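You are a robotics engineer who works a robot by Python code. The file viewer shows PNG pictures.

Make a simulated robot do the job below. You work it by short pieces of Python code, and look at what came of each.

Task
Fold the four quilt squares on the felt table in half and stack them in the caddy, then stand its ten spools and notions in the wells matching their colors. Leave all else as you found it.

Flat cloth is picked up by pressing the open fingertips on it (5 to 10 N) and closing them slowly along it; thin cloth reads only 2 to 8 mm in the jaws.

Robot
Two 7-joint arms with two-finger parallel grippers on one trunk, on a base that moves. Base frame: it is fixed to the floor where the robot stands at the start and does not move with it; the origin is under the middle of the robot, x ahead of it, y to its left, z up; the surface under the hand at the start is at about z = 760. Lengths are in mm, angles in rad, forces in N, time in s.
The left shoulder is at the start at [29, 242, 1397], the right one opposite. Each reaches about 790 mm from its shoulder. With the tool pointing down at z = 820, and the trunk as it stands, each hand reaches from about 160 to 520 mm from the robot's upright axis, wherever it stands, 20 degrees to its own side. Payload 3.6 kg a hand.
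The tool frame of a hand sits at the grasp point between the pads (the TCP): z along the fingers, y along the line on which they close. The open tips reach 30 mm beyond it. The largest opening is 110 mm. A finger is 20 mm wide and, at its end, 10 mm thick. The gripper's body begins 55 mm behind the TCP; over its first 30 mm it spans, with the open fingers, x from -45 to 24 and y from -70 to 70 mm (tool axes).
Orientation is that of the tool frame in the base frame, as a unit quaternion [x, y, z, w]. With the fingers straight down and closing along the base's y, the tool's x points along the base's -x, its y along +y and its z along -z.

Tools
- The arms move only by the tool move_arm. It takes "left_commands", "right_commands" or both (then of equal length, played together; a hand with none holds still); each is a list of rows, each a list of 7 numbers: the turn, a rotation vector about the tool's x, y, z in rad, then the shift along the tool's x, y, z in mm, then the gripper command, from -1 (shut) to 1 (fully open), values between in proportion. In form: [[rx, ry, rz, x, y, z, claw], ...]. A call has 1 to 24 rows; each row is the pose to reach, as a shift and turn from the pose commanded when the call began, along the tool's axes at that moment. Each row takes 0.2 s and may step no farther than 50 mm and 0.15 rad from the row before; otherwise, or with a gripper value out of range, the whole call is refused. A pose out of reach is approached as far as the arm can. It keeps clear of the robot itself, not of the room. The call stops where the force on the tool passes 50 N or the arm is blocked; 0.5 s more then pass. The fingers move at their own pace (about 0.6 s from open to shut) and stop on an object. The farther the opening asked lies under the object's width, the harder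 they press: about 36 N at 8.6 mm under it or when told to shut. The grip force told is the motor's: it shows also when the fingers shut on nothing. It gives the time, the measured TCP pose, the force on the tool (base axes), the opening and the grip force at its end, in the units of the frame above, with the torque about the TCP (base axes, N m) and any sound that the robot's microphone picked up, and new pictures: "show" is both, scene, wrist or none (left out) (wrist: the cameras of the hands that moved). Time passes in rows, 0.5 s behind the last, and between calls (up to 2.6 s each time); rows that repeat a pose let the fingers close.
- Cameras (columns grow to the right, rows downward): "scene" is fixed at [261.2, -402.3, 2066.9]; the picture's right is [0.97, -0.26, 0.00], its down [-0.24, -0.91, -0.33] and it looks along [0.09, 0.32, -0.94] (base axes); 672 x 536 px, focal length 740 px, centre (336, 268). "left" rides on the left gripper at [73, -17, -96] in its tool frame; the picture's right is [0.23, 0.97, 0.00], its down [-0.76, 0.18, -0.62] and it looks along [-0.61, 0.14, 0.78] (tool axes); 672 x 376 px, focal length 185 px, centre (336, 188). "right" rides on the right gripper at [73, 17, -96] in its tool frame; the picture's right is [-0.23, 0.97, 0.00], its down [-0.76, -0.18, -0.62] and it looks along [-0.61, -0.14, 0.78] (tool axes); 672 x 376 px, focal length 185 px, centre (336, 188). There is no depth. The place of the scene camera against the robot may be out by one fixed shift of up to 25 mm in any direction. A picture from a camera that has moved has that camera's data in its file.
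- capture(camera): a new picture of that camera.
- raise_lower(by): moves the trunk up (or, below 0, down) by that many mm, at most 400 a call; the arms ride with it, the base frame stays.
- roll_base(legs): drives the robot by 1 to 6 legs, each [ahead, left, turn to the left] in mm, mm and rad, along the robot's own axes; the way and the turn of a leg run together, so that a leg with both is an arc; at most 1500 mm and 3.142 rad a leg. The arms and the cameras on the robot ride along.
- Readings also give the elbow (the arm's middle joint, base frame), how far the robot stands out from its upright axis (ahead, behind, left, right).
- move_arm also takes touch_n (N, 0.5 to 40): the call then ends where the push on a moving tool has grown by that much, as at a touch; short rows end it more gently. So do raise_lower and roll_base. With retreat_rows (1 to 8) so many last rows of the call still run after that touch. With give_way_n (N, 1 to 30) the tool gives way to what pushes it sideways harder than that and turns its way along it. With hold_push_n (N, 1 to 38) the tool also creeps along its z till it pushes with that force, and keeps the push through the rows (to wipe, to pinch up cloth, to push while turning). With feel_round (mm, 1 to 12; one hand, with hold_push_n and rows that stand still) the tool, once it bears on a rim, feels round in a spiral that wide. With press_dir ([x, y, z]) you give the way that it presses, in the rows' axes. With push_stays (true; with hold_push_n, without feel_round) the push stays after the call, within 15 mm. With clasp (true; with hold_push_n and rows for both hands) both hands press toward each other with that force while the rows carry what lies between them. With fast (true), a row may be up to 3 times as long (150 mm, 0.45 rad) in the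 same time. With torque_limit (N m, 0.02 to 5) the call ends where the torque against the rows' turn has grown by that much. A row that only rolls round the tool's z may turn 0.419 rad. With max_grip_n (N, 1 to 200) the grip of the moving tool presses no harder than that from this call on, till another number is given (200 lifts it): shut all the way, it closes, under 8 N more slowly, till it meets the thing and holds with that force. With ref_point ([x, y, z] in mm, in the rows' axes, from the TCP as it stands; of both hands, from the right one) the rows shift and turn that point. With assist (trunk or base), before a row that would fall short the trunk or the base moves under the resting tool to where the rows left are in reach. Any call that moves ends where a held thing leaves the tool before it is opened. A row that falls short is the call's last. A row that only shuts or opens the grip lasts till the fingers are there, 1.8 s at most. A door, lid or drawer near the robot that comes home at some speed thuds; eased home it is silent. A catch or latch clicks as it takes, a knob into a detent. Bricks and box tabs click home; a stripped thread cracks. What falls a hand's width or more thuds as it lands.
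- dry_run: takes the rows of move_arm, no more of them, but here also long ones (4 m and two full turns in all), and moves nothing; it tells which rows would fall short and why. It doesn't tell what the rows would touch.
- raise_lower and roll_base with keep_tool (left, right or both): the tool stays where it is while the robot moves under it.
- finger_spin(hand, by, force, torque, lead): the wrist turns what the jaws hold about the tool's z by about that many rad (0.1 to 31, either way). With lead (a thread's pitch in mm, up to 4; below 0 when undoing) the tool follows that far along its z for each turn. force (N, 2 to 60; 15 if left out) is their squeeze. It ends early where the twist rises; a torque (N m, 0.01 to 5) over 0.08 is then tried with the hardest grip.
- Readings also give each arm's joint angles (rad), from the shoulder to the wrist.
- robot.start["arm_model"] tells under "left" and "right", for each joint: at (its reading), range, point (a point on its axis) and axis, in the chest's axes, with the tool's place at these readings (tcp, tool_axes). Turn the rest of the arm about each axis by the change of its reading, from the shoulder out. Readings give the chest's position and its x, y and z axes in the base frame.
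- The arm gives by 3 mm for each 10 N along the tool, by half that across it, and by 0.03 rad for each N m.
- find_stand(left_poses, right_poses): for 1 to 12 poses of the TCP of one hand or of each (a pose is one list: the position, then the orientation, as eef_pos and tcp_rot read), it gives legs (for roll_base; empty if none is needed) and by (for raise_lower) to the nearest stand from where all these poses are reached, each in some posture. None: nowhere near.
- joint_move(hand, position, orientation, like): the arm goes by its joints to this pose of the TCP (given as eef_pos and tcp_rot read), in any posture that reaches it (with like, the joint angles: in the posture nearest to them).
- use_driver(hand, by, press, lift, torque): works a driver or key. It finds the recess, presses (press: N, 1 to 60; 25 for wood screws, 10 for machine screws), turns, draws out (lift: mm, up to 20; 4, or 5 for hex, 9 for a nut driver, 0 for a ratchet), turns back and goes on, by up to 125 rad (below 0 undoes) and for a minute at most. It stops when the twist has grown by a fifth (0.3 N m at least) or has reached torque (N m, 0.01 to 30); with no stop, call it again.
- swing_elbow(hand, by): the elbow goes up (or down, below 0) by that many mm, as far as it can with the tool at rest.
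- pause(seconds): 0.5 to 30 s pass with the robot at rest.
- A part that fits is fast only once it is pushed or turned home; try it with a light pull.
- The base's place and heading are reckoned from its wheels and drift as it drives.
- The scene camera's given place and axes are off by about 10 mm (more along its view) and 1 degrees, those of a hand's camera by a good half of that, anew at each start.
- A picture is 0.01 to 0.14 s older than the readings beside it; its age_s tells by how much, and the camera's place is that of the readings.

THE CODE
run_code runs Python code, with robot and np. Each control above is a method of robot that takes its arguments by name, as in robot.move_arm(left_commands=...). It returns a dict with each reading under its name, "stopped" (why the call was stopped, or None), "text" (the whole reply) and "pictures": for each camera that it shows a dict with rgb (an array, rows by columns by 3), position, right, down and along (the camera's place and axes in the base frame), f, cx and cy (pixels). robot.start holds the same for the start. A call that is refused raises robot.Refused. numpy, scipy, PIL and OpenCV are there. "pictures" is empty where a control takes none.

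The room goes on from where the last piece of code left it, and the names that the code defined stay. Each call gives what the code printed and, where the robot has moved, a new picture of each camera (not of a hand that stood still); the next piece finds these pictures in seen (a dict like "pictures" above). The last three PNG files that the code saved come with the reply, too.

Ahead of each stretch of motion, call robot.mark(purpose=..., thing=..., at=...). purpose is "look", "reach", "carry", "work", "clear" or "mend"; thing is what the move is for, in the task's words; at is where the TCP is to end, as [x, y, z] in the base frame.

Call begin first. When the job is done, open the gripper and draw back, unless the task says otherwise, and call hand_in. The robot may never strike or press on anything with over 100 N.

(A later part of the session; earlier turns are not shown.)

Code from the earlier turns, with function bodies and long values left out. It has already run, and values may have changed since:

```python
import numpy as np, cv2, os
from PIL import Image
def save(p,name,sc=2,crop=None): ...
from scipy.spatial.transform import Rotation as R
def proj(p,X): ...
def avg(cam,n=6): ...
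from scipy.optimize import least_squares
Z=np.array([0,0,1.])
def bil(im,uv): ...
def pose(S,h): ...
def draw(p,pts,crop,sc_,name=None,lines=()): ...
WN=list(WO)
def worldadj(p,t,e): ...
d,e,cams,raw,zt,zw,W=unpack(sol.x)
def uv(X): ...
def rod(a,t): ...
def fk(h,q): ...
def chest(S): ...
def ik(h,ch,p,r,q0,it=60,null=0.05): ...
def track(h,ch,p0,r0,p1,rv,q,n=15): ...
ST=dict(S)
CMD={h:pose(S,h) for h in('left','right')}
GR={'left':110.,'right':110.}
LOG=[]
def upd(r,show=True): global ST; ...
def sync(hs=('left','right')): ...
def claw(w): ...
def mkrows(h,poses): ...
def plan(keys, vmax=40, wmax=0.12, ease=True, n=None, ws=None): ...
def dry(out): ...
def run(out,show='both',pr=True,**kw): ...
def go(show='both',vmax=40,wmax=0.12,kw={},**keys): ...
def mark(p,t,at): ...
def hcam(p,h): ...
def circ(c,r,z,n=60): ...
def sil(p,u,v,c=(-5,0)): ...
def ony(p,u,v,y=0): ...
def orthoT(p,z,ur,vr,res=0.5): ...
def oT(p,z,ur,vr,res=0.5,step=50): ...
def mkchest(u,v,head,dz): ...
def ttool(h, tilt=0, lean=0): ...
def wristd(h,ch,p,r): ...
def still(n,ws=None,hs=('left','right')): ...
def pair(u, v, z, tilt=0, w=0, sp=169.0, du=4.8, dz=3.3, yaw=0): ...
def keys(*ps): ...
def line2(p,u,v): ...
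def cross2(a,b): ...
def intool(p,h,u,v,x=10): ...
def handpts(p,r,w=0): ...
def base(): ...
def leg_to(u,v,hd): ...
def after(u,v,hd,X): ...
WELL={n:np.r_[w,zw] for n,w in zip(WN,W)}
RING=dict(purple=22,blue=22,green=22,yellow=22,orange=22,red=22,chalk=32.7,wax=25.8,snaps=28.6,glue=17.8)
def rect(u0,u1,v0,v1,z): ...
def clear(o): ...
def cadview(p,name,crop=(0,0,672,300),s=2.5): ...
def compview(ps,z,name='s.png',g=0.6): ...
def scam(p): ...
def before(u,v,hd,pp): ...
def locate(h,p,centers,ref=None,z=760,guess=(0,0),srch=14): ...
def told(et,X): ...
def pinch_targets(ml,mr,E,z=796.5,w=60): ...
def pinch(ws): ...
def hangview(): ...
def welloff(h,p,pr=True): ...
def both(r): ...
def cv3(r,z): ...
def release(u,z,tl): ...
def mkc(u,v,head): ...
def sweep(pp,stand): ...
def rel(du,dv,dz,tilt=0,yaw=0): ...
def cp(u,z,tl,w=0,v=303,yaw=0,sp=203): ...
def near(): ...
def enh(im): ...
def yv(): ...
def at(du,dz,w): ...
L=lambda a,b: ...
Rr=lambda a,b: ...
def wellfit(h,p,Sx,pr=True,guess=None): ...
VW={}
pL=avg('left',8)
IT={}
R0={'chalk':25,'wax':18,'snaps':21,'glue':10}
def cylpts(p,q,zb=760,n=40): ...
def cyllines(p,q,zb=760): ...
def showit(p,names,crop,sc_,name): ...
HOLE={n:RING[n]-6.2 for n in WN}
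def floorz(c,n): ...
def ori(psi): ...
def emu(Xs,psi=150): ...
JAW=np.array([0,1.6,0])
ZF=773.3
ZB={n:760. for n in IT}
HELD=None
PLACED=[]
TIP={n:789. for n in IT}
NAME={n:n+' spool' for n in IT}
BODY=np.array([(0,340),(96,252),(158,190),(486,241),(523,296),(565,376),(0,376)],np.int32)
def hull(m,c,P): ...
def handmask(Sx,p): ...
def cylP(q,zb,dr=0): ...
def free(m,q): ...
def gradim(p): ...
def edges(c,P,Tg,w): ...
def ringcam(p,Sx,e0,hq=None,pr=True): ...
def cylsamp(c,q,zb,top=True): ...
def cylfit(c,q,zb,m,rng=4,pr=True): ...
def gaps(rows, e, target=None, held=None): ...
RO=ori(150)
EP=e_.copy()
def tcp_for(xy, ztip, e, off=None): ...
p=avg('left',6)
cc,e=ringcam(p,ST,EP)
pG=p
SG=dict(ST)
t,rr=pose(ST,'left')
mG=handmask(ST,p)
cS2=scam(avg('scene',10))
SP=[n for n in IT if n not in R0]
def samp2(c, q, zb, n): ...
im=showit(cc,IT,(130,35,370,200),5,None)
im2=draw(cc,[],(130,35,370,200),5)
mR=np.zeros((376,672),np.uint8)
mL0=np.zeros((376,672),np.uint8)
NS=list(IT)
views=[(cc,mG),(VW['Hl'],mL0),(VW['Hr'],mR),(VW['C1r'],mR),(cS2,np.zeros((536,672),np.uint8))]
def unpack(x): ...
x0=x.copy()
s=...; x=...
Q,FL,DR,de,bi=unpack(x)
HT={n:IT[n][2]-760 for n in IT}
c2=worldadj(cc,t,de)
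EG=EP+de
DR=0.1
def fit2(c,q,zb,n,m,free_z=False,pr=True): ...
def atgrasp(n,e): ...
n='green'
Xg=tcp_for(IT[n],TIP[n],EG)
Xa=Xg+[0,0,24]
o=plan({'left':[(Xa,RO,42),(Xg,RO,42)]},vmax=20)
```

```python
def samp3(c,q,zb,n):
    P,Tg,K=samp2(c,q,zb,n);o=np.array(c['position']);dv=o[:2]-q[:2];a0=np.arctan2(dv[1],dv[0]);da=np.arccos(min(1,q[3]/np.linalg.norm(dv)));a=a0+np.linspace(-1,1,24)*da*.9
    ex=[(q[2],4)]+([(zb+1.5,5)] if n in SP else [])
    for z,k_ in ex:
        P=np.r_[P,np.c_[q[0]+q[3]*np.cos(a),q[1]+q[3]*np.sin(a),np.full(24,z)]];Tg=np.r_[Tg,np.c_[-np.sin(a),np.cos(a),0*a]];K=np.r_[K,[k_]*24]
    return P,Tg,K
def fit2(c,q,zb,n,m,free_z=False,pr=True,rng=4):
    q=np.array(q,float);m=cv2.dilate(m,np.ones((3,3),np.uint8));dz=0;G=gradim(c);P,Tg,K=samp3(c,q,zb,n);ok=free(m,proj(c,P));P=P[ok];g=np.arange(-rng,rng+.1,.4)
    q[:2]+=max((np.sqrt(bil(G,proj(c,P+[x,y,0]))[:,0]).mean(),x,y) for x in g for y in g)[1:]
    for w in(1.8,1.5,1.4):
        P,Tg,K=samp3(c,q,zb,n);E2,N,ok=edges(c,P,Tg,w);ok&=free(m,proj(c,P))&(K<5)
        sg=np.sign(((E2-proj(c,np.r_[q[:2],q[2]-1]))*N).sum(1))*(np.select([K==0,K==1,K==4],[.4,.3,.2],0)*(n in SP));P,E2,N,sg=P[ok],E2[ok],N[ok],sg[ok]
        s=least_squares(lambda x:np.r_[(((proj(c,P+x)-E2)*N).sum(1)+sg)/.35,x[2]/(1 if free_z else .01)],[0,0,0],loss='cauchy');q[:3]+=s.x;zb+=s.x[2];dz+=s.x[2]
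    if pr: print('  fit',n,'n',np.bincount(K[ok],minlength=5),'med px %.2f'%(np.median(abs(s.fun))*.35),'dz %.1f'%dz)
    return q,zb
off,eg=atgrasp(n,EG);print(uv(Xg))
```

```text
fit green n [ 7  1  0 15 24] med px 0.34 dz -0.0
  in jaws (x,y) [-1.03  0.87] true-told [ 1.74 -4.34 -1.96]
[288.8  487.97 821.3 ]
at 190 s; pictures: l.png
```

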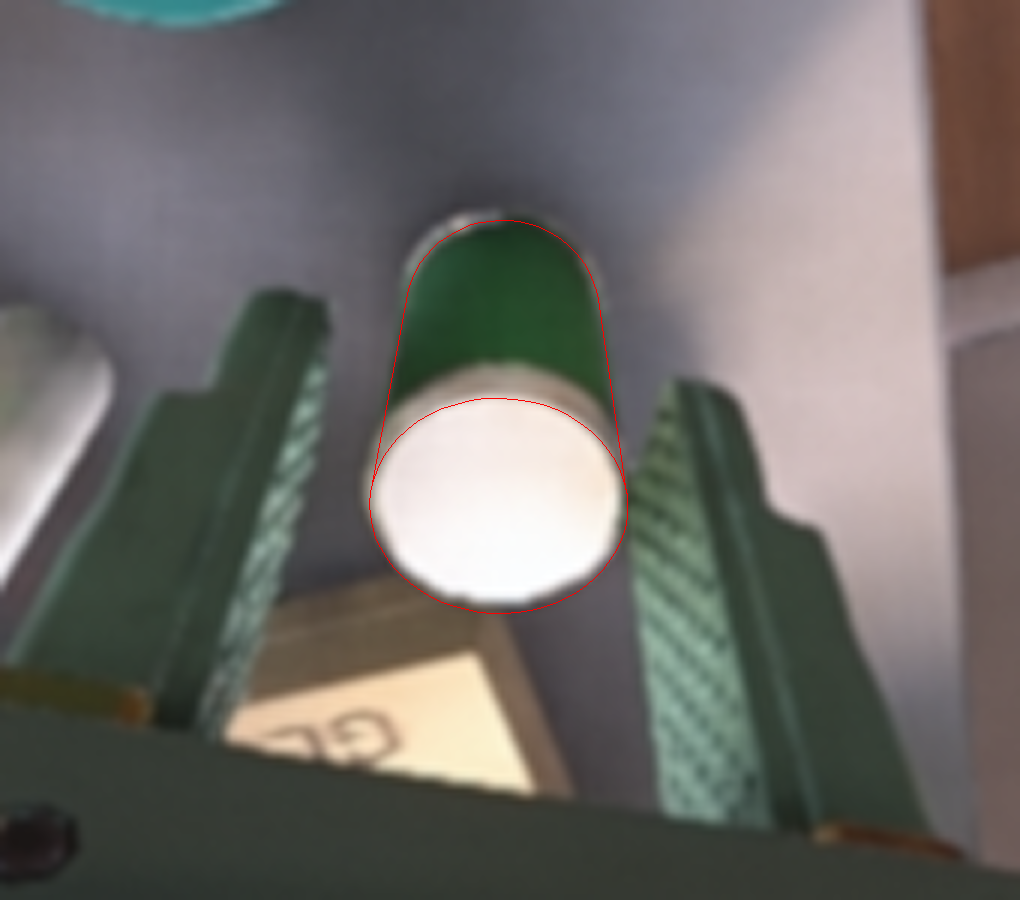

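```python
r=robot.capture(camera='left');print([k_ for k_ in r if k_!='pictures'],r['text'][:300])
p=avg('left',10);t,rr=pose(ST,'left');print('cam in tool',rr.inv().apply(np.array(p['position'])-t))
tG,rG=pose(SG,'left');print('earlier',rG.inv().apply(np.array(pG['position'])-tG), pose(LOG[60],'left')[1].inv().apply(np.array(pL['position'])-pose(LOG[60],'left')[0]) if 'left_eef_pos' in LOG[60] else '')
c=worldadj(hcam(p,'left'),t,EG)
def sp_samp(c,xy,zb,g):
    # g: r_top, r_flange, flange thickness, r_thread, height
    o=np.array(c['position']);dv=o[:2]-xy;a0=np.arctan2(dv[1],dv[0]);da=np.arccos(g[1]/np.linalg.norm(dv));P=[];Tg=[];K=[];zt=zb+g[4]
    def ring(a,z,k_,r_): P.append(np.c_[xy[0]+r_*np.cos(a),xy[1]+r_*np.sin(a),np.full(len(a),z)]);Tg.append(np.c_[-np.sin(a),np.cos(a),0*a]);K.extend([k_]*len(a))
    f_=np.linspace(-1,1,20)
    ring(a0+np.pi+f_*1.3,zt,0,g[0]);ring(a0+f_*1.1,zt,4,g[0]);ring(a0+f_*1.1,zt-g[2],1,g[1]);ring(a0+f_*1.2,zb+g[2],5,g[3])
    for s in(-1,1):
        z=np.linspace(zb+8,zt-16,10);P.append(np.c_[np.full(10,xy[0]+g[3]*np.cos(a0+s*da)),np.full(10,xy[1]+g[3]*np.sin(a0+s*da)),z]);Tg.append(np.tile([0,0,1.],(10,1)));K.extend([3]*10)
    return np.concatenate(P),np.concatenate(Tg),np.array(K)
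x=np.r_[IT['green'][:2],14.3,15.1,4,14.4,53.6]
for w in(1.8,1.5,1.4):
    P,Tg,K=sp_samp(c,x[:2],760,x[2:]);E2,N,ok=edges(c,P,Tg,w);ok&=K<5
    s=least_squares(lambda y:np.r_[((proj(c,sp_samp(c,y[:2],760,y[2:])[0])-E2)*N).sum(1)[ok]/.3,(y[6]-53.6)/.1,(y[3]-15.1)/.2],x,loss='cauchy');x=s.x
print(uv(np.r_[x[:2]-IT['green'][:2],0]),x[2:],np.bincount(K[ok]),np.median(abs(s.fun))*.3)
im=draw(c,sp_samp(c,x[:2],760,x[2:])[0],(295,115,375,200),12,'l.png',[circ(x,x[3],760)])
```

```text
['stopped', 'text', 'taken'] taken
cam in tool [ 71.11 -16.7  -95.22]
earlier [ 70.89 -16.72 -95.52] [ 71.88 -15.73 -95.2 ]
[-0.47 -0.08  0.  ] [13.94 14.82  5.49 14.41 53.6 ] [20 18  0 18 20] 0.15084170702872315
at 190 s; pictures: l.png
```

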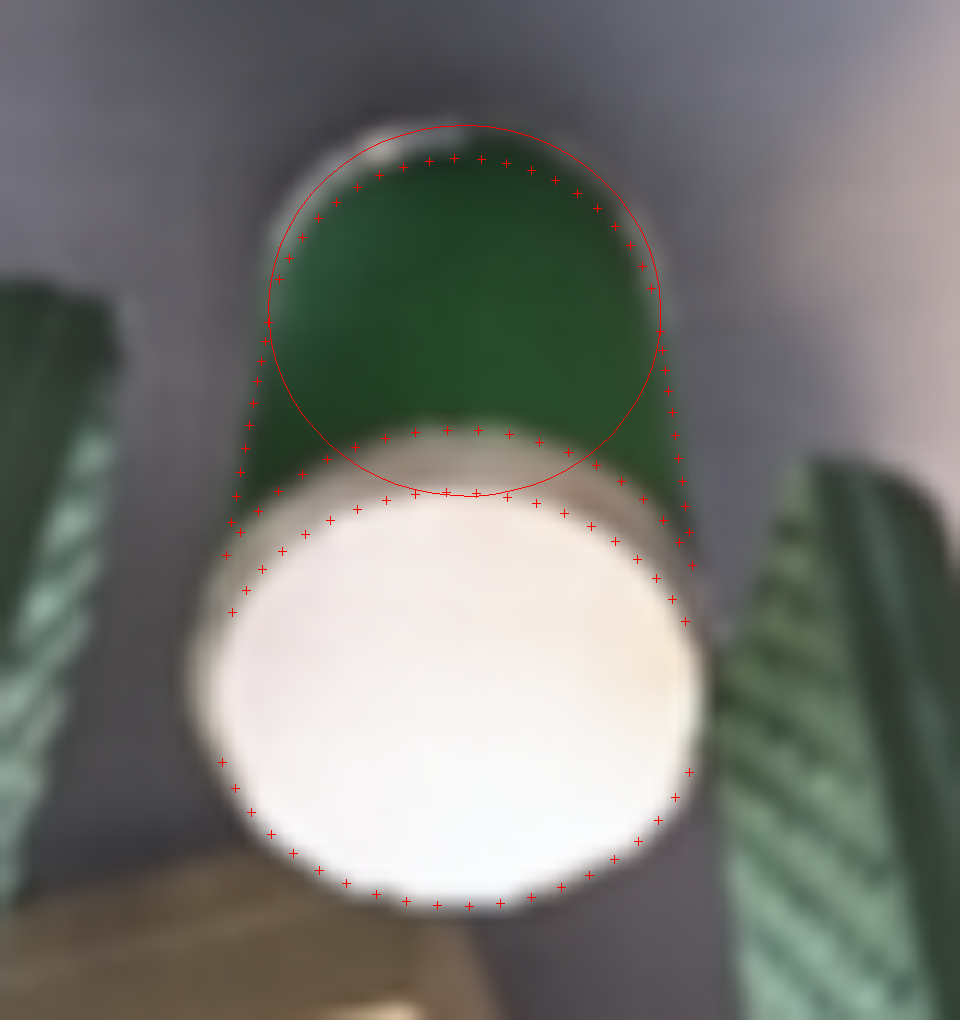

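```python
SPG=x[2:].copy()
A_=[];B_=[]
for l in LOG:
    p_=(l.get('pictures') or {}).get('left')
    if p_ is not None and 'left_eef_pos' in l:
        t_,r_=pose(l,'left');A_.append(r_.inv().apply(np.array(p_['position'])-t_));B_.append(r_.inv()*R.from_matrix(np.stack([p_['right'],p_['down'],p_['along']],1)))
A_=np.array(A_);print(len(A_),A_.mean(0),A_.std(0));CT=np.median(A_,0);CR=R.concatenate(B_).mean();print(np.array([(b_*CR.inv()).as_rotvec() for b_ in B_]).std(0)*1000)
print(p['position'],p['right'],p['along'])
def tpose(p):
    r_=R.from_matrix(np.stack([p['right'],p['down'],p['along']],1))*CR.inv();return np.array(p['position'])-r_.apply(CT),r_
t2,r2=tpose(p);print('now',uv(t2),'reading',uv(t),'cmd',uv(Xg),'rot vs cmd mrad',uv((r2*RO.inv()).as_rotvec())*1000,uv((rr*RO.inv()).as_rotvec())*1000)
```

```text
34 [ 71.97 -15.61 -95.01] [0.13 0.44 0.39]
[0.68 0.97 0.88]
[141.7 533.9 918.3] [0.14 0.99 0.01] [ 0.62 -0.09 -0.78]
now [288.03 485.72 823.15] reading [287.93 487.35 823.1 ] cmd [288.8  487.97 821.3 ] rot vs cmd mrad [ 4.83 -2.05  2.6 ] [ 5.67 -1.97  3.48]
at 190 s; pictures: none, as the robot has not moved
```

```python
for i,l in enumerate([robot.start]+LOG):
    p_=(l.get('pictures') or {}).get('left')
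    if p_ is not None and 'left_eef_pos' in l and (i<8 or i%6==0):
        t_,r_=pose(l,'left');d__=np.array(p_['position'])-t_
        print(i,np.round(r_.inv().apply(d__),1),'world',np.round(d__-r_.apply([73,-17,-96]),1),'psi %.0f'%np.degrees(np.arctan2(*r_.apply([1,0,0])[[1,0]])),'head',l.get('robot x, y, heading'))
print(seen['left']['position'],p['position'],{k_:v_ for k_,v_ in p.items() if k_!='rgb'},ST['left_eef_pos'],ST['left_tcp_rot'])
```

```text
0 [ 71.1 -17.4 -95.3] world [ 1.9 -0.4 -0.7] psi -180 head [-5.1, 0.1, -0.001]
2 [ 71.8 -15.5 -95.1] world [ 1.7 -1.  -0.9] psi 98 head [-5.1, 0.1, -0.001]
5 [ 71.9 -15.5 -95.2] world [ 1.7 -0.9 -0.8] psi 98 head [-5.1, 0.1, -0.001]
6 [ 71.9 -15.5 -95.2] world [ 1.7 -0.8 -0.8] psi 99 head [-5.1, 0.1, -0.001]
7 [ 71.9 -15.4 -95.3] world [ 1.7 -0.8 -0.7] psi 98 head [-5.1, 0.1, -0.001]
12 [ 71.9 -15.8 -94.9] world [ 1.6 -0.9 -0.7] psi 98 head [4.2, 45.3, 0.5]
24 [ 71.9 -15.6 -94.8] world [ 1.8 -0.8 -0.8] psi 98 head [1.7, 42.1, 0.498]
30 [ 72.3 -15.4 -95. ] world [ 1.7 -0.5 -1. ] psi 99 head [26.2, -76.2, -0.105]
36 [ 71.8 -15.3 -95.4] world [ 1.9 -1.  -0.5] psi 98 head [-3.0, 44.0, 0.499]
42 [ 72.1 -15.2 -95.3] world [ 1.9 -0.7 -0.7] psi 97 head [2.0, 12.3, -0.179]
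48 [ 71.9 -15.2 -95.3] world [ 1.9 -0.9 -0.7] psi 97 head [2.0, 12.2, -0.179]
54 [ 72.  -15.1 -95.5] world [ 2.  -0.8 -0.5] psi 96 head [2.0, 12.2, -0.179]
[141.7 533.9 918.3] [141.7 533.9 918.3] {'position': array([141.7, 533.9, 918.3]), 'right': array([0.14, 0.99, 0.01]), 'down': array([ 0.77, -0.12,  0.62]), 'along': array([ 0.62, -0.09, -0.78]), 'f': 184.9, 'cx': 336.0, 'cy': 188.0, 'age_s': 0.123} [214.1, 524.0, 823.1] [0.186, 0.982, 0.003, 0.0]
at 190 s; pictures: none, as the robot has not moved
```

```python
DW=np.array([1.85,-0.6,-0.75]);_hc=hcam
def hcam(p,h):
    c=_hc(p,h)
    if h=='left': c['position']=c['position']-DW
    return c
EG=EG+np.r_[DW,0,0,0];EP=EP+np.r_[DW,0,0,0];JAW=np.zeros(3)
def spfit(c,xy,zb,m,free_z=False,pr=True,rng=3):
    m=cv2.dilate(m,np.ones((3,3),np.uint8));x=np.r_[xy[:2],zb];G=gradim(c);P,Tg,K=sp_samp(c,x[:2],zb,SPG);P=P[free(m,proj(c,P))];g=np.arange(-rng,rng+.1,.3)
    x[:2]+=max((np.sqrt(bil(G,proj(c,P+[a_,b_,0]))[:,0]).mean(),a_,b_) for a_ in g for b_ in g)[1:]
    for w in(1.8,1.5,1.4):
        P,Tg,K=sp_samp(c,x[:2],x[2],SPG);E2,N,ok=edges(c,P,Tg,w);ok&=free(m,proj(c,P))&(K<5)
        s=least_squares(lambda y:np.r_[((proj(c,P+y)-E2)*N).sum(1)[ok]/.3,(x[2]+y[2]-zb)/(1 if free_z else .01)],[0,0,0],loss='cauchy');x+=s.x
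    if pr: print('  fit n',np.bincount(K[ok],minlength=5),'med px %.2f'%(np.median(abs(s.fun))*.3),'dz %.1f'%(x[2]-zb))
    return np.r_[x[:2],x[2]+SPG[4],SPG[1]],x[2]
def anyfit(c,n,xy,zb,m,**kw):
    return spfit(c,xy,zb,m,**kw) if n in SP else fit2(c,np.r_[xy[:2],zb+HT[n],IT[n][3]],zb,n,m,**kw)
def fingerlines(t,rr,w): return [[t+rr.apply(JAW+q) for q in [(10,s*w/2,-20),(10,s*w/2,30),(-10,s*w/2,30),(-10,s*w/2,-20)]] for s in(-1,1)]+[[t+rr.apply(JAW+q) for q in [(10,s*w/2,30),(10,s*(w/2+10),30),(10,s*(w/2+10),10)]] for s in(-1,1)]
def atgrasp(n,e,name='l.png'):
    p=avg('left',6);t,rr=pose(ST,'left');c=worldadj(hcam(p,'left'),t,e);m=handmask(ST,p);rt=R.from_rotvec(e[3:])*rr
    q,_=anyfit(c,n,IT[n],760,m);off=rt.inv().apply(np.r_[q[:2],760]-t-e[:3]);e2=e.copy();e2[:2]+=IT[n][:2]-q[:2]
    print('  foot in tool',np.round(off,2),'true-told',np.round(uv(e2[:3]),2))
    draw(c,[],(250,90,420,240),6,name,cyllines(c,q)+fingerlines(t+e[:3],rt,ST['left_grip_width']));return off,e2
for k_ in SP: IT[k_][3]=SPG[1]
off,eg=atgrasp('green',EG)
```

```text
fit n [18 18  0 18 20] med px 0.15 dz -0.0
  foot in tool [ 1.74  2.14 60.4 ] true-told [ 4.34 -5.46 -2.71]
at 190 s; pictures: l.png
```

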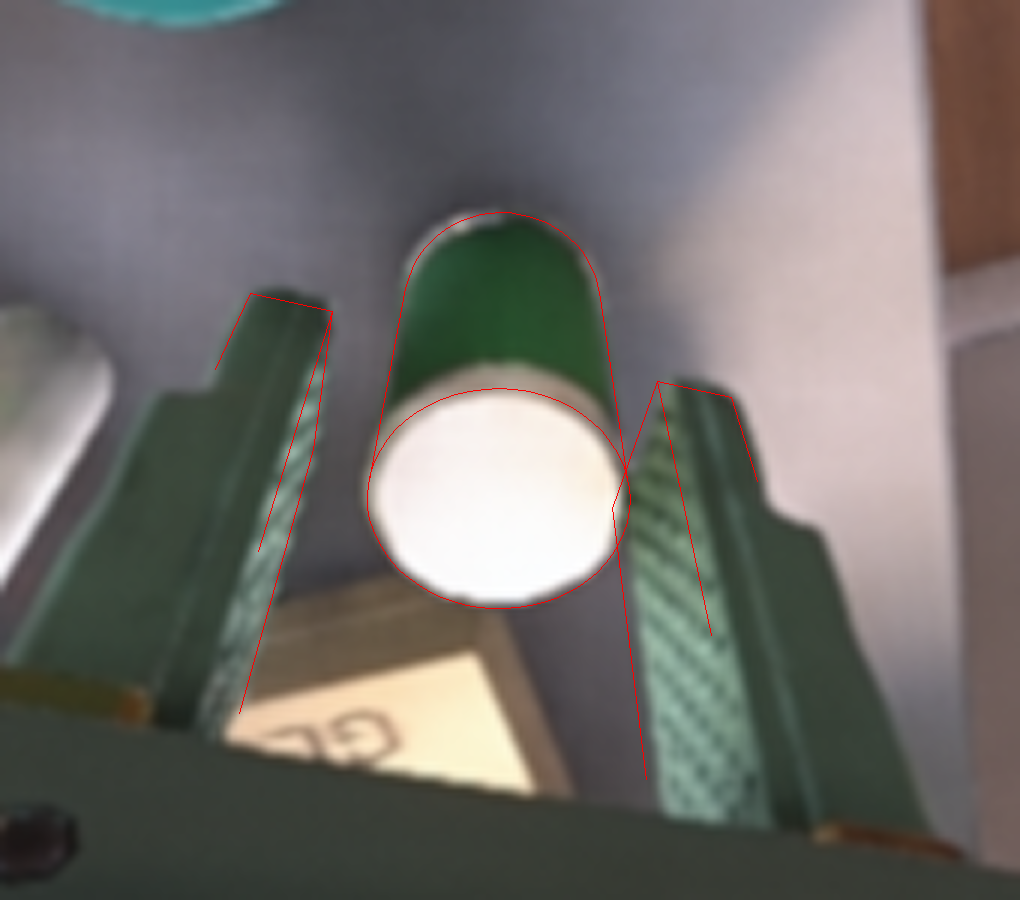

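```python
JAW=np.array([0,.5,0]);ES=[(uv(Xg)[:2],eg.copy())];EW=[]
def epred(xy,default):
    S_=ES+EW;d__=np.array([np.linalg.norm(uv(np.r_[xy[:2],0])[:2]-s_[0]) for s_ in S_]);w=1/(d__+25)**3;return (w[:,None]*np.array([s_[1] for s_ in S_])).sum(0)/w.sum()
def arc(A,B,zc,h1=20,f1=.15,f2=.8,side=0):
    d__=B-A;d__[2]=0;sd=np.cross(Z,d__)/np.linalg.norm(d__)*side
    k1=A+[0,0,h1];k2=A+d__*f1+sd*.7;k2[2]=zc-3;k3=A+d__*f2+sd*.6;k3[2]=zc-3;km=A+d__*(f1+f2)/2+sd;km[2]=zc
    return [k1,k2,km,k3,B]
def carry(n,off,e,foot=816,hover=795.,go_=True,under=5,**kw):
    global HELD,GZ
    sh=RO.apply([np.clip(off[0],-3,3),off[1]-JAW[1],0]);p0=CMD['left'][0]+(sh if np.linalg.norm(sh)>1.2 else 0);D_=2*IT[n][3];w=D_-under
    GZ=pose(ST,'left')[0][2]-760   # told TCP height over the foot
    ew=epred(WELL[n],e);B=np.r_[WELL[n][:2]-ew[:2]-RO.apply(JAW)[:2],hover+GZ]
    old=CMD['left'],GR['left'];pre=([(p0,RO,D_+5)] if np.linalg.norm(sh)>1.2 else [])+[(p0,RO,w)]
    CMD['left']=(p0,RO);GR['left']=w;o=plan({'left':[(k_,RO,w) for k_ in arc(p0,B,foot+GZ,**kw)]},vmax=36);g=gaps(o['left'],e,held=n);CMD['left'],GR['left']=old
    o={'left':pre+o['left']};print(len(o['left']),'rows; gaps',g)
    if not go_ or min(v_ for k_,v_ in g.items())<3.5 or 'every row' not in dry(o)['text']: print('not run');return False
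    mark('carry',NAME[n],B+[0,0,ZF-hover]);run(o,show='none');HELD=n;return True
def athover(n,name='l.png'):
    p=avg('left',8);t,rr=pose(ST,'left');pc=hcam(p,'left');e0=epred(WELL[n],None);zb=t[2]-GZ;xy=t+rr.apply(JAW+[0,0,GZ])
    c,e=ringcam(p,ST,e0,(np.r_[xy[:2],zb+HT[n]-e0[2],IT[n][3]+2],zb-e0[2]));m=handmask(ST,p)
    zb=t[2]+e[2]-(GZ+EZ);xy=t+e[:3]+(R.from_rotvec(e[3:])*rr).apply(JAW+[0,0,GZ])
    q,zb2=anyfit(c,n,xy,zb,m,free_z=True);d__=np.r_[WELL[n][:2]-q[:2],0]
    print('  foot z %.1f'%zb2,'foot in tool',np.round((R.from_rotvec(e[3:])*rr).inv().apply(np.r_[q[:2],zb2]-t-e[:3]),2),'well-foot (u,v)',np.round(uv(d__)[:2],2),'| reached-cmd',np.round(uv(t-CMD['left'][0]),2),'tilt mrad',np.round(uv((R.from_rotvec(e[3:])*rr*RO.inv()).as_rotvec())*1000,1))
    draw(c,[],(230,70,440,240),5,name,cyllines(c,q,zb2)+[circ(WELL[k_],RING[k_],zw) for k_ in WN]+[circ(WELL[n],HOLE[n],zw)]);return d__,zb2,e
EZ=eg[2]
if carry('green',off,eg): dd,zb,ew=athover('green')
```

```text
13 rows; gaps {'glue': 17.2, 'block': 6.0, 'divider': 15.8}
every row is in reach
t 193.1 stopped: None | base [-53.4, 16.7, 0.504] chest [-3.8, 43.0, 1173.9] pitch 0.160
  left uvz [450.63 284.07 859.7 ] F [-0.3, 0.0, -0.3] w 28.9 16.3 elb [ 200.65  424.36 1094.  ] q [ 1.48  0.24 -1.55  1.2   1.88 -1.74  0.63]
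  right uvz [398.16 -80.27 925.4 ] F [0.2, 0.1, 0.3] w 28.6 0.0 elb [ 353.61 -365.22 1145.9 ] q [ 1.59  1.09 -1.61  2.25  1.97 -1.79  0.5 ]
   ["left joints allow a turn about the tool's z of: [3.665, -2.443]"] [620.0, 300.0, 350.0, 570.0]
Traceback (most recent call last):
  File "code90", line 20, in athover
    c,e=ringcam(p,ST,e0,(np.r_[xy[:2],zb+HT[n]-e0[2],IT[n][3]+2],zb-e0[2]));m=handmask(ST,p)
        ~~~~~~~^^^^^^^^^^^^^^^^^^^^^^^^^^^^^^^^^^^^^^^^^^^^^^^^^^^^^^^^^^^^
  File "code80", line 42, in ringcam
    c=worldadj(pc,t,e);P,Tg=samples(c,False);Q,N,ok=edges(c,P,Tg,w);P,Q,N=P[ok],Q[ok],N[ok]
                                                    ~~~~~^^^^^^^^^^
  File "code80", line 24, in edges
    I=bil(c['rgb'],q[:,None]+nq[:,None]*s[None,:,None]);G=np.linalg.norm(gf(I,5,axis=1,order=1),axis=-1)*8;G[:,abs(s)>w]=0;j=G.argmax(1)
  File "code6", line 5, in bil
    return cv2.remap(im.astype(np.float32),u[...,0].copy(),u[...,1].copy(),cv2.INTER_LINEAR).reshape(sh+(3,))
           ~~~~~~~~~^^^^^^^^^^^^^^^^^^^^^^^^^^^^^^^^^^^^^^^^^^^^^^^^^^^^^^^^^^^^^^^^^^^^^^^^
cv2.error: OpenCV(4.12.0) /io/opencv/modules/imgproc/src/imgwarp.cpp:1713: error: (-215:Assertion failed) dst.cols < SHRT_MAX && dst.rows < SHRT_MAX && src.cols < SHRT_MAX && src.rows < SHRT_MAX in function 'remap'
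at 193 s; pictures: scene, left
```

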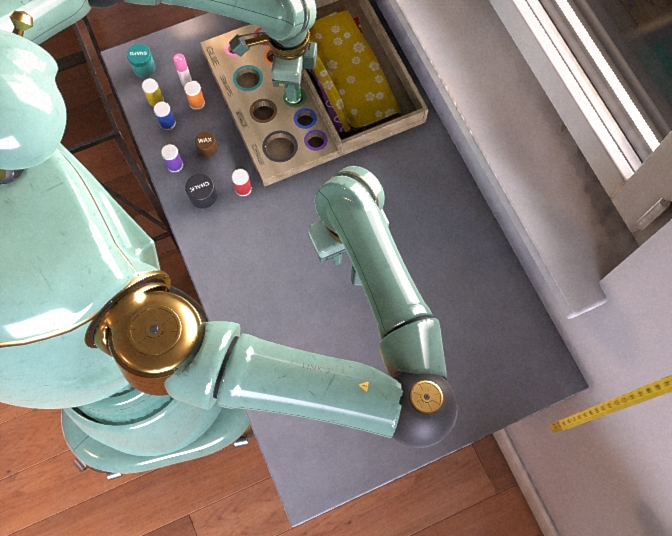

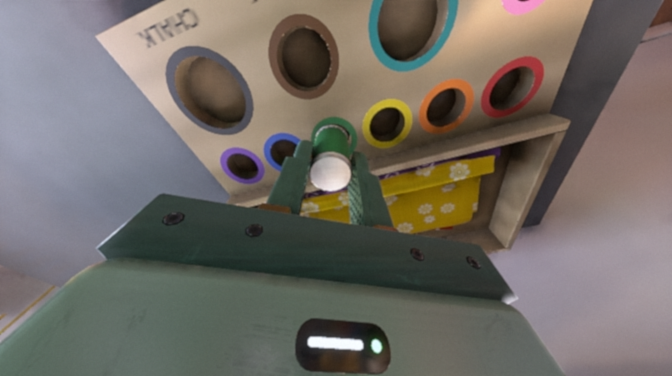

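```python
def bil(im,uv_):
    uv_=np.asarray(uv_,np.float32)-0.5;sh=uv_.shape[:-1];u_=uv_.reshape(1,-1,2);f_=im.astype(np.float32)
    return np.concatenate([cv2.remap(f_,u_[:,i:i+30000,0].copy(),u_[:,i:i+30000,1].copy(),cv2.INTER_LINEAR)[0] for i in range(0,u_.shape[1],30000)]).reshape(sh+(3,))
dd,zb,ew=athover('green')
```

```text
rings: n 466 true-told [ 2.61 -6.3  -2.3 ] mrad [-2.8  0.9 -4. ] med px 0.16
  fit n [16 15  0  6 15] med px 0.17 dz 0.3
  foot z 797.3 foot in tool [ 0.79  0.78 60.07] well-foot (u,v) [2.55 1.64] | reached-cmd [-0.34 -1.62  1.6 ] tilt mrad [ 2.9 -1.1 -0.5]
at 193 s; pictures: l.png
```

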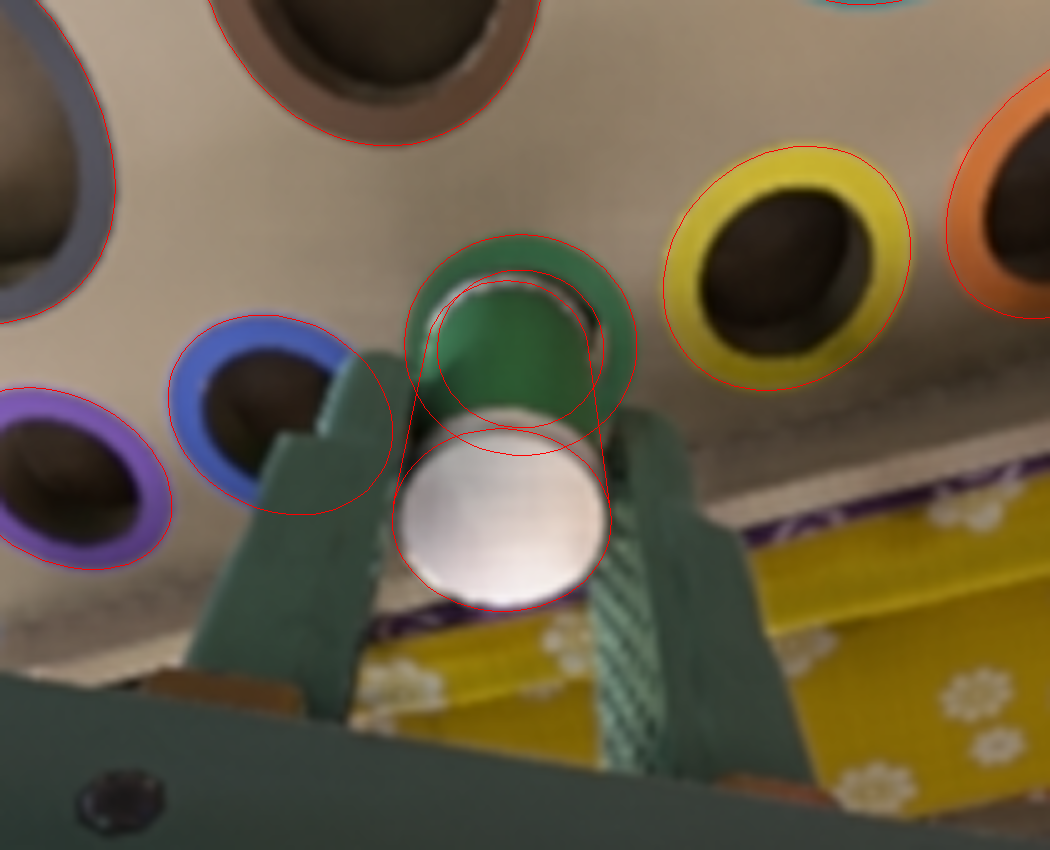

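```python
def insert(n,dd,zb,ew,zend=ZF-0.6):
    sync(('left',));p0,r0=CMD['left'];w=GR['left'];zs=[zb*.6+791.5*.4,791.5,789.2,786,781.5,777.5,774.8,773.4,zend]
    o={'left':[(p0+dd*(0.7 if i==0 else 1)+[0,0,z-zb],r0,w) for i,z in enumerate(zs)]}
    r=run(o,show='none',touch_n=5);t=pose(ST,'left')[0];zf=zb+t[2]-p0[2];EW.append((uv(p0)[:2],ew.copy()))
    print('  foot z now %.1f'%zf,'lateral miss',np.round(uv(t-p0-dd)[:2],2),'F',ST['left_wrist_force']);return zf
zf=insert('green',dd,zb,ew)
p=avg('left',4);save(p,'l.png',5,(230,70,440,240))
```

```text
t 195.1 stopped: None | base [-53.4, 16.7, 0.504] chest [-4.0, 42.9, 1174.0] pitch 0.160
  left uvz [452.8  286.48 836.5 ] F [-0.5, 0.9, 4.3] w 28.9 16.3 elb [ 200.72  417.27 1081.  ] q [ 1.44  0.22 -1.55  1.15  1.83 -1.69  0.58]
  right uvz [398.05 -80.36 925.4 ] F [0.2, 0.1, 0.2] w 28.6 0.0 elb [ 353.61 -365.22 1145.9 ] q [ 1.58  1.09 -1.61  2.25  1.97 -1.79  0.5 ]
   ["left joints allow a turn about the tool's z of: [3.491, -2.793]"] [620.0, 300.0, 350.0, 570.0]
  foot z now 774.1 lateral miss [-0.38  0.77] F [-0.5, 0.9, 4.3]
at 195 s; pictures: scene, left, l.png
```

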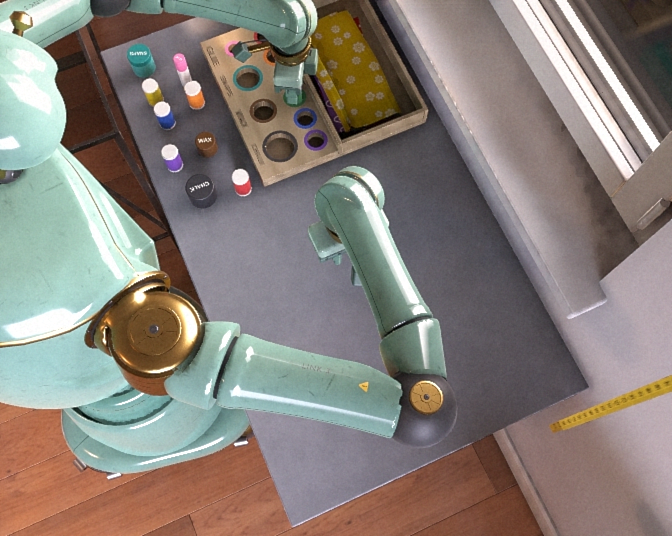

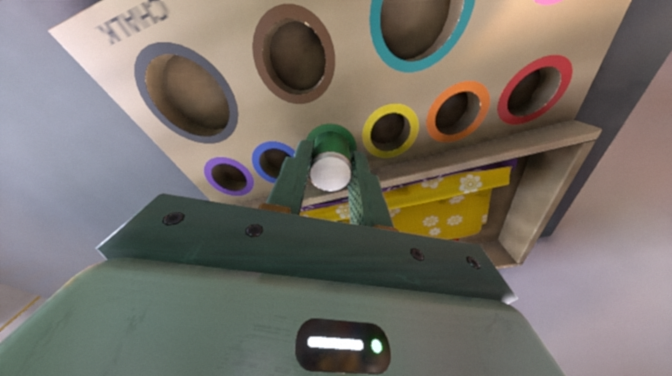

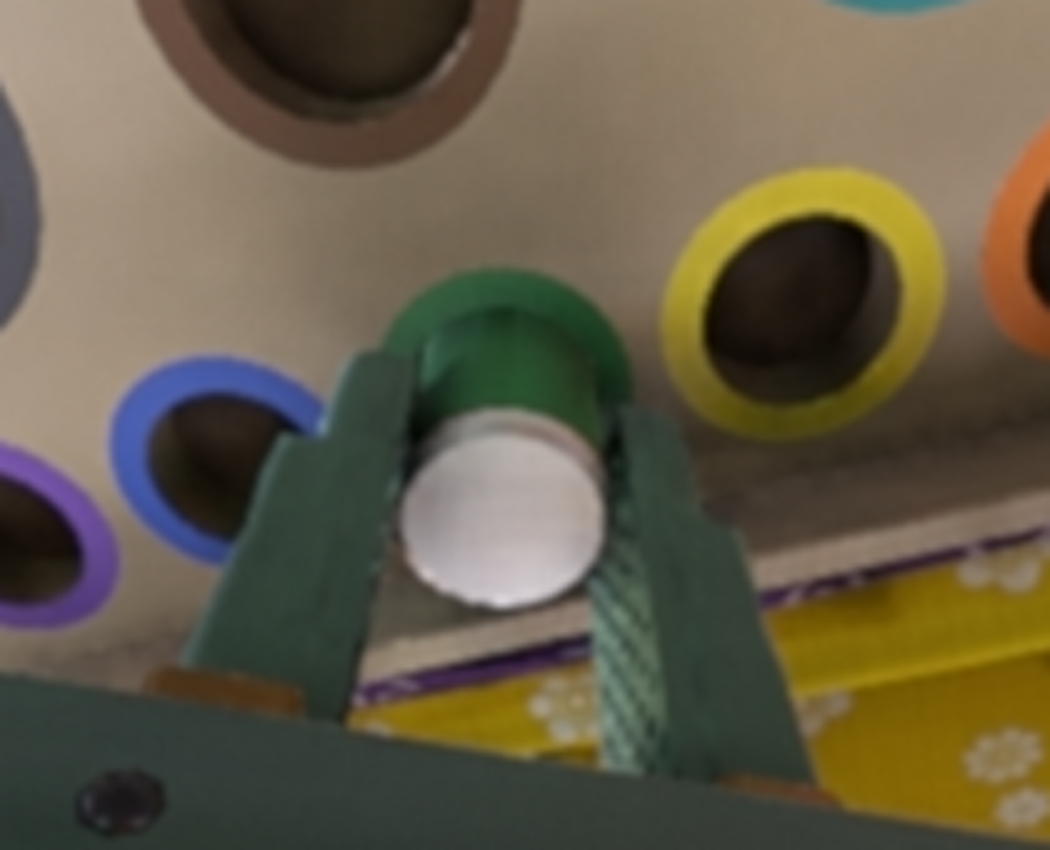

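```python
ZF=774.2
def seated(n):
    global HELD
    IT[n]=np.r_[WELL[n][:2],ZF+HT[n],IT[n][3]];ZB[n]=zw;HELD=None
    if n not in PLACED: PLACED.append(n)
def nextitem(prev,n,tips=None,go_=True,side=0,wo=13,f1=.12,f2=.85):
    seated(prev);e=epred(IT[n],None);A=CMD['left'][0].copy();w0=2*IT[prev][3]+8;w1=2*IT[n][3]+wo
    Xg=tcp_for(IT[n],TIP[n],e);up=A.copy();up[2]=IT[prev][2]+3+32.3;Xa=Xg.copy();Xa[2]=IT[n][2]+6+32.3
    zc=(tips or max(IT[prev][2],IT[n][2],827)+14)+32.3;ks=arc(up,Xa,zc,0,f1,f2,side)[1:]
    old=GR['left'];GR['left']=w0
    o=plan({'left':[(up,RO,w0),(ks[0],RO,w0),(ks[1],RO,w1),(ks[2],RO,w1),(Xa,RO,w1),(Xg,RO,w1)]},vmax=36);g=gaps(o['left'],e*.5+EW[-1][1]*.5);GR['left']=old
    o={'left':[(A,CMD['left'][1],w0)]+o['left']};print(len(o['left']),'rows; gaps',g,'e',np.round(uv(e[:3]),1))
    if not go_ or min(v_ for k_,v_ in g.items() if k_ not in(prev,'block'))<3.5 or g.get(prev,9)<2.5 or g.get('block',9)<2 or 'every row' not in dry(o)['text']: print('not run');return None
    mark('clear',NAME[prev],up)
    mark('reach',NAME[n],Xg);run(o,show='none');off,e2=atgrasp(n,e);ES.append((uv(Xg)[:2],e2.copy()));return off,e2
res=nextitem('green','red')
```

```text
11 rows; gaps {'green': 0.9, 'red': 5.6, 'block': 15.7, 'divider': 6.7} e [ 3.  -6.1 -2.4]
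not run
at 195 s; pictures: none, as the robot has not moved
```

```python
def nextitem(prev,n,tips=None,go_=True,side=0,wo=13,f1=.12,f2=.85):
    seated(prev);e=epred(IT[n],None);A=CMD['left'][0].copy();w0=2*IT[prev][3]+8;w1=2*IT[n][3]+wo
    Xg=tcp_for(IT[n],TIP[n],e);up=A.copy();up[2]=IT[prev][2]+7+32.3;Xa=Xg.copy();Xa[2]=IT[n][2]+8+32.3
    zc=(tips or max(IT[prev][2],IT[n][2],827)+22)+32.3;ks=arc(up,Xa,zc,0,f1,f2,side)[1:]
    old=GR['left'];GR['left']=w0
    kk=[(up,RO,w0),(ks[0],RO,w0),(ks[1],RO,w1),(ks[2],RO,w1),(Xa,RO,w1),(Xg,RO,w1)]
    for vm in(36,32,28,25,22):
        o=plan({'left':kk},vmax=vm);g=gaps(o['left'],e*.5+EW[-1][1]*.5)
        if g.get(prev,9)>=3 and g.get(n,9)>=4.5: break
    GR['left']=old
    o={'left':[(A,CMD['left'][1],w0)]+o['left']};print(len(o['left']),'rows; gaps',g,'e',np.round(uv(e[:3]),1))
    if not go_ or min(v_ for k_,v_ in g.items() if k_ not in(prev,'block'))<3.5 or g.get(prev,9)<2.5 or g.get('block',9)<1.5 or 'every row' not in dry(o)['text']: print('not run');return None
    mark('reach',NAME[n],Xg);run(o,show='none');off,e2=atgrasp(n,e);ES.append((uv(Xg)[:2],e2.copy()));return off,e2
res=nextitem('green','red')
```

```text
12 rows; gaps {'green': 3.4, 'red': 6.3, 'block': 15.4, 'divider': 6.7} e [ 3.  -6.1 -2.4]
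every row is in reach
t 198.5 stopped: None | base [-53.4, 16.7, 0.504] chest [-3.9, 42.9, 1173.9] pitch 0.160
  left uvz [293.19 163.05 821.3 ] F [-0.3, -0.3, 0.3] w 43.9 0.0 elb [ 191.03  427.69 1069.9 ] q [ 1.42  0.26 -1.76  1.85  1.71 -1.68  1.28]
  right uvz [398.05 -80.36 925.5 ] F [0.1, 0.1, 0.2] w 28.6 0.1 elb [ 353.61 -365.22 1145.9 ] q [ 1.59  1.09 -1.61  2.25  1.97 -1.79  0.5 ]
   ["left joints allow a turn about the tool's z of: [4.363, -1.745]"] [450.0, 300.0, 350.0, 570.0]
  fit n [20 20  0 19 20] med px 0.22 dz -0.0
  foot in tool [-2.19  0.26 58.92] true-told [ 2.2  -5.23 -2.39]
at 198 s; pictures: scene, left, l.png
```

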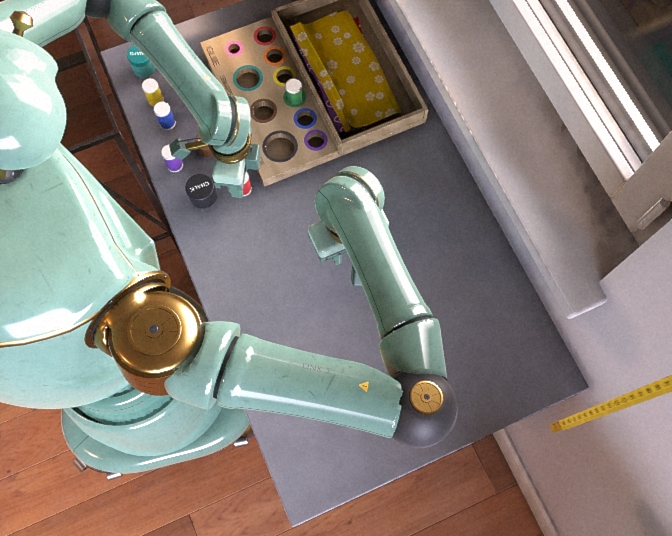

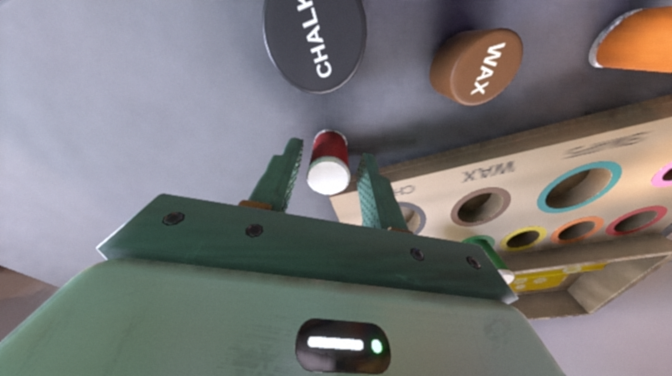

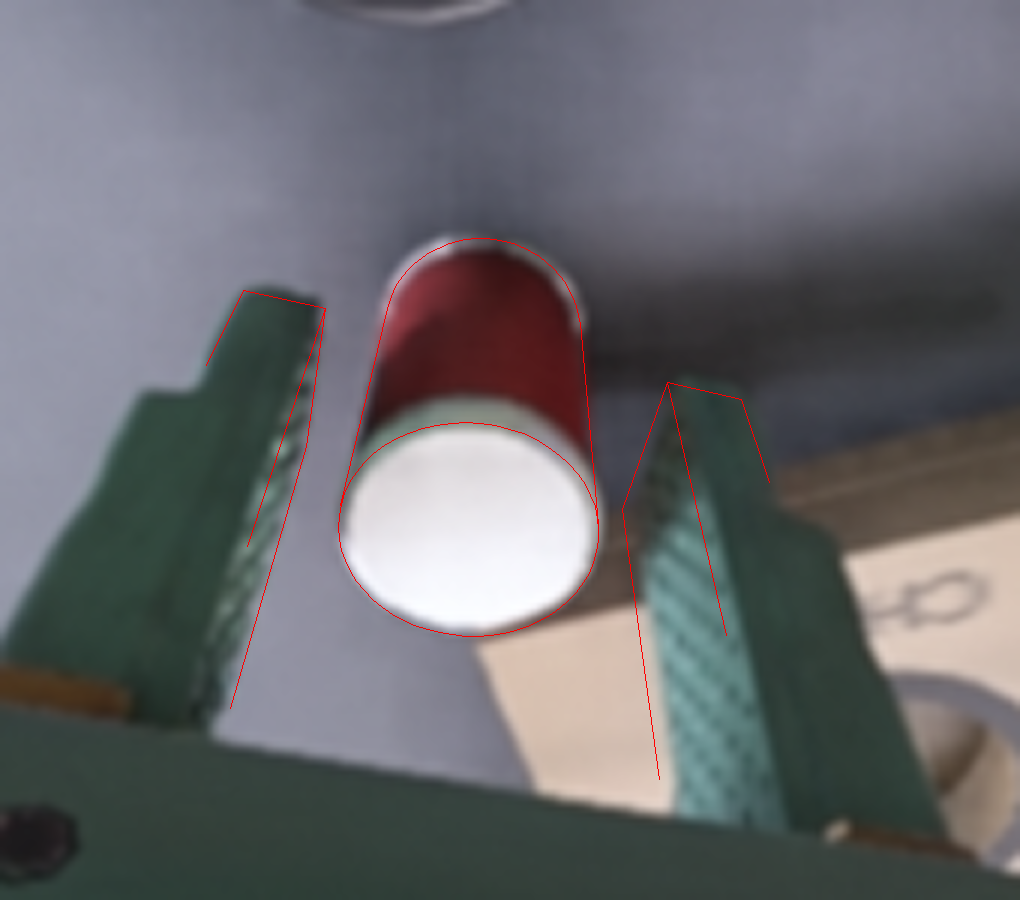

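```python
JAW=np.array([0,.7,0])
def carry(n,off,e,foot=816,hover=795.,go_=True,under=6,**kw):
    global HELD,GZ,INH,EZ
    need=abs(off[1]-JAW[1])>1.3 or abs(off[0])>3;sh=RO.apply([off[0],off[1]-JAW[1],0])*need;p0=CMD['left'][0]+sh;D_=2*IT[n][3];w=D_-under
    INH=np.array([0 if need else off[0],JAW[1],0]);GZ=pose(ST,'left')[0][2]-760;EZ=e[2]
    ew=epred(WELL[n],e);B=np.r_[WELL[n][:2]-ew[:2]-RO.apply(INH)[:2],hover+GZ]
    old=CMD['left'],GR['left'];pre=([(p0,RO,D_+5)] if need else [])+[(p0,RO,w)]
    CMD['left']=(p0,RO);GR['left']=w;o=plan({'left':[(k_,RO,w) for k_ in arc(p0,B,foot+GZ,**kw)]},vmax=36);g=gaps(o['left'],e,held=n);CMD['left'],GR['left']=old
    o={'left':pre+o['left']};print(len(o['left']),'rows; gaps',g)
    if not go_ or min(v_ for k_,v_ in g.items())<3.5 or 'every row' not in dry(o)['text']: print('not run');return False
    mark('carry',NAME[n],B+[0,0,ZF-hover]);r=run(o,show='none');HELD=n;return not r['stopped']
def athover(n,name='l.png'):
    p=avg('left',8);t,rr=pose(ST,'left');pc=hcam(p,'left');e0=epred(WELL[n],None);zb=t[2]-GZ;xy=t+rr.apply(INH+[0,0,GZ])
    c,e=ringcam(p,ST,e0,(np.r_[xy[:2],zb+HT[n]-e0[2],IT[n][3]+2],zb-e0[2]));m=handmask(ST,p)
    zb=t[2]+e[2]-(GZ+EZ);xy=t+e[:3]+(R.from_rotvec(e[3:])*rr).apply(INH+[0,0,GZ])
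    q,zb2=anyfit(c,n,xy,zb,m,free_z=True,rng=2);d__=np.r_[WELL[n][:2]-q[:2],0]
    print('  foot z %.1f'%zb2,'foot in tool',np.round((R.from_rotvec(e[3:])*rr).inv().apply(np.r_[q[:2],zb2]-t-e[:3]),2),'expected',INH[:2],'well-foot (u,v)',np.round(uv(d__)[:2],2),'| reached-cmd',np.round(uv(t-CMD['left'][0]),2),'tilt mrad',np.round(uv((R.from_rotvec(e[3:])*rr*RO.inv()).as_rotvec())*1000,1))
    draw(c,[],(230,70,440,240),5,name,cyllines(c,q,zb2)+[circ(WELL[k_],RING[k_],zw) for k_ in WN]+[circ(WELL[n],HOLE[n],zw)]);return d__,zb2,e
if carry('red',*res,foot=818,f1=.1): dd,zb,ew=athover('red')
```

```text
14 rows; gaps {'block': 4.5, 'divider': 17.8}
every row is in reach
t 202.0 stopped: None | base [-53.4, 16.7, 0.504] chest [-3.8, 43.0, 1173.9] pitch 0.160
  left uvz [450.03 437.69 855.9 ] F [0.1, 0.1, 0.1] w 28.6 21.5 elb [ 166.67  473.82 1094.  ] q [ 1.46  0.43 -1.48  1.02  1.89 -1.71  0.22]
  right uvz [398.26 -80.29 925.4 ] F [0.0, 0.1, 0.3] w 28.6 0.0 elb [ 353.61 -365.22 1145.9 ] q [ 1.59  1.09 -1.61  2.25  1.97 -1.79  0.5 ]
   ["left joints allow a turn about the tool's z of: [3.142, -2.793]"] [670.0, 300.0, 420.0, 570.0]
rings: n 457 true-told [ 4.19 -7.07 -3.04] mrad [-6.6  2.5 -4.7] med px 0.23
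  fit n [17 13  0  6 16] med px 0.20 dz 0.7
  foot z 794.6 foot in tool [-1.37  1.07 58.24] expected [-2.19  0.7 ] well-foot (u,v) [-0.11  0.08] | reached-cmd [-0.07  0.81 -0.4 ] tilt mrad [ -7.8   5.  -11.1]
at 202 s; pictures: scene, left, l.png
```

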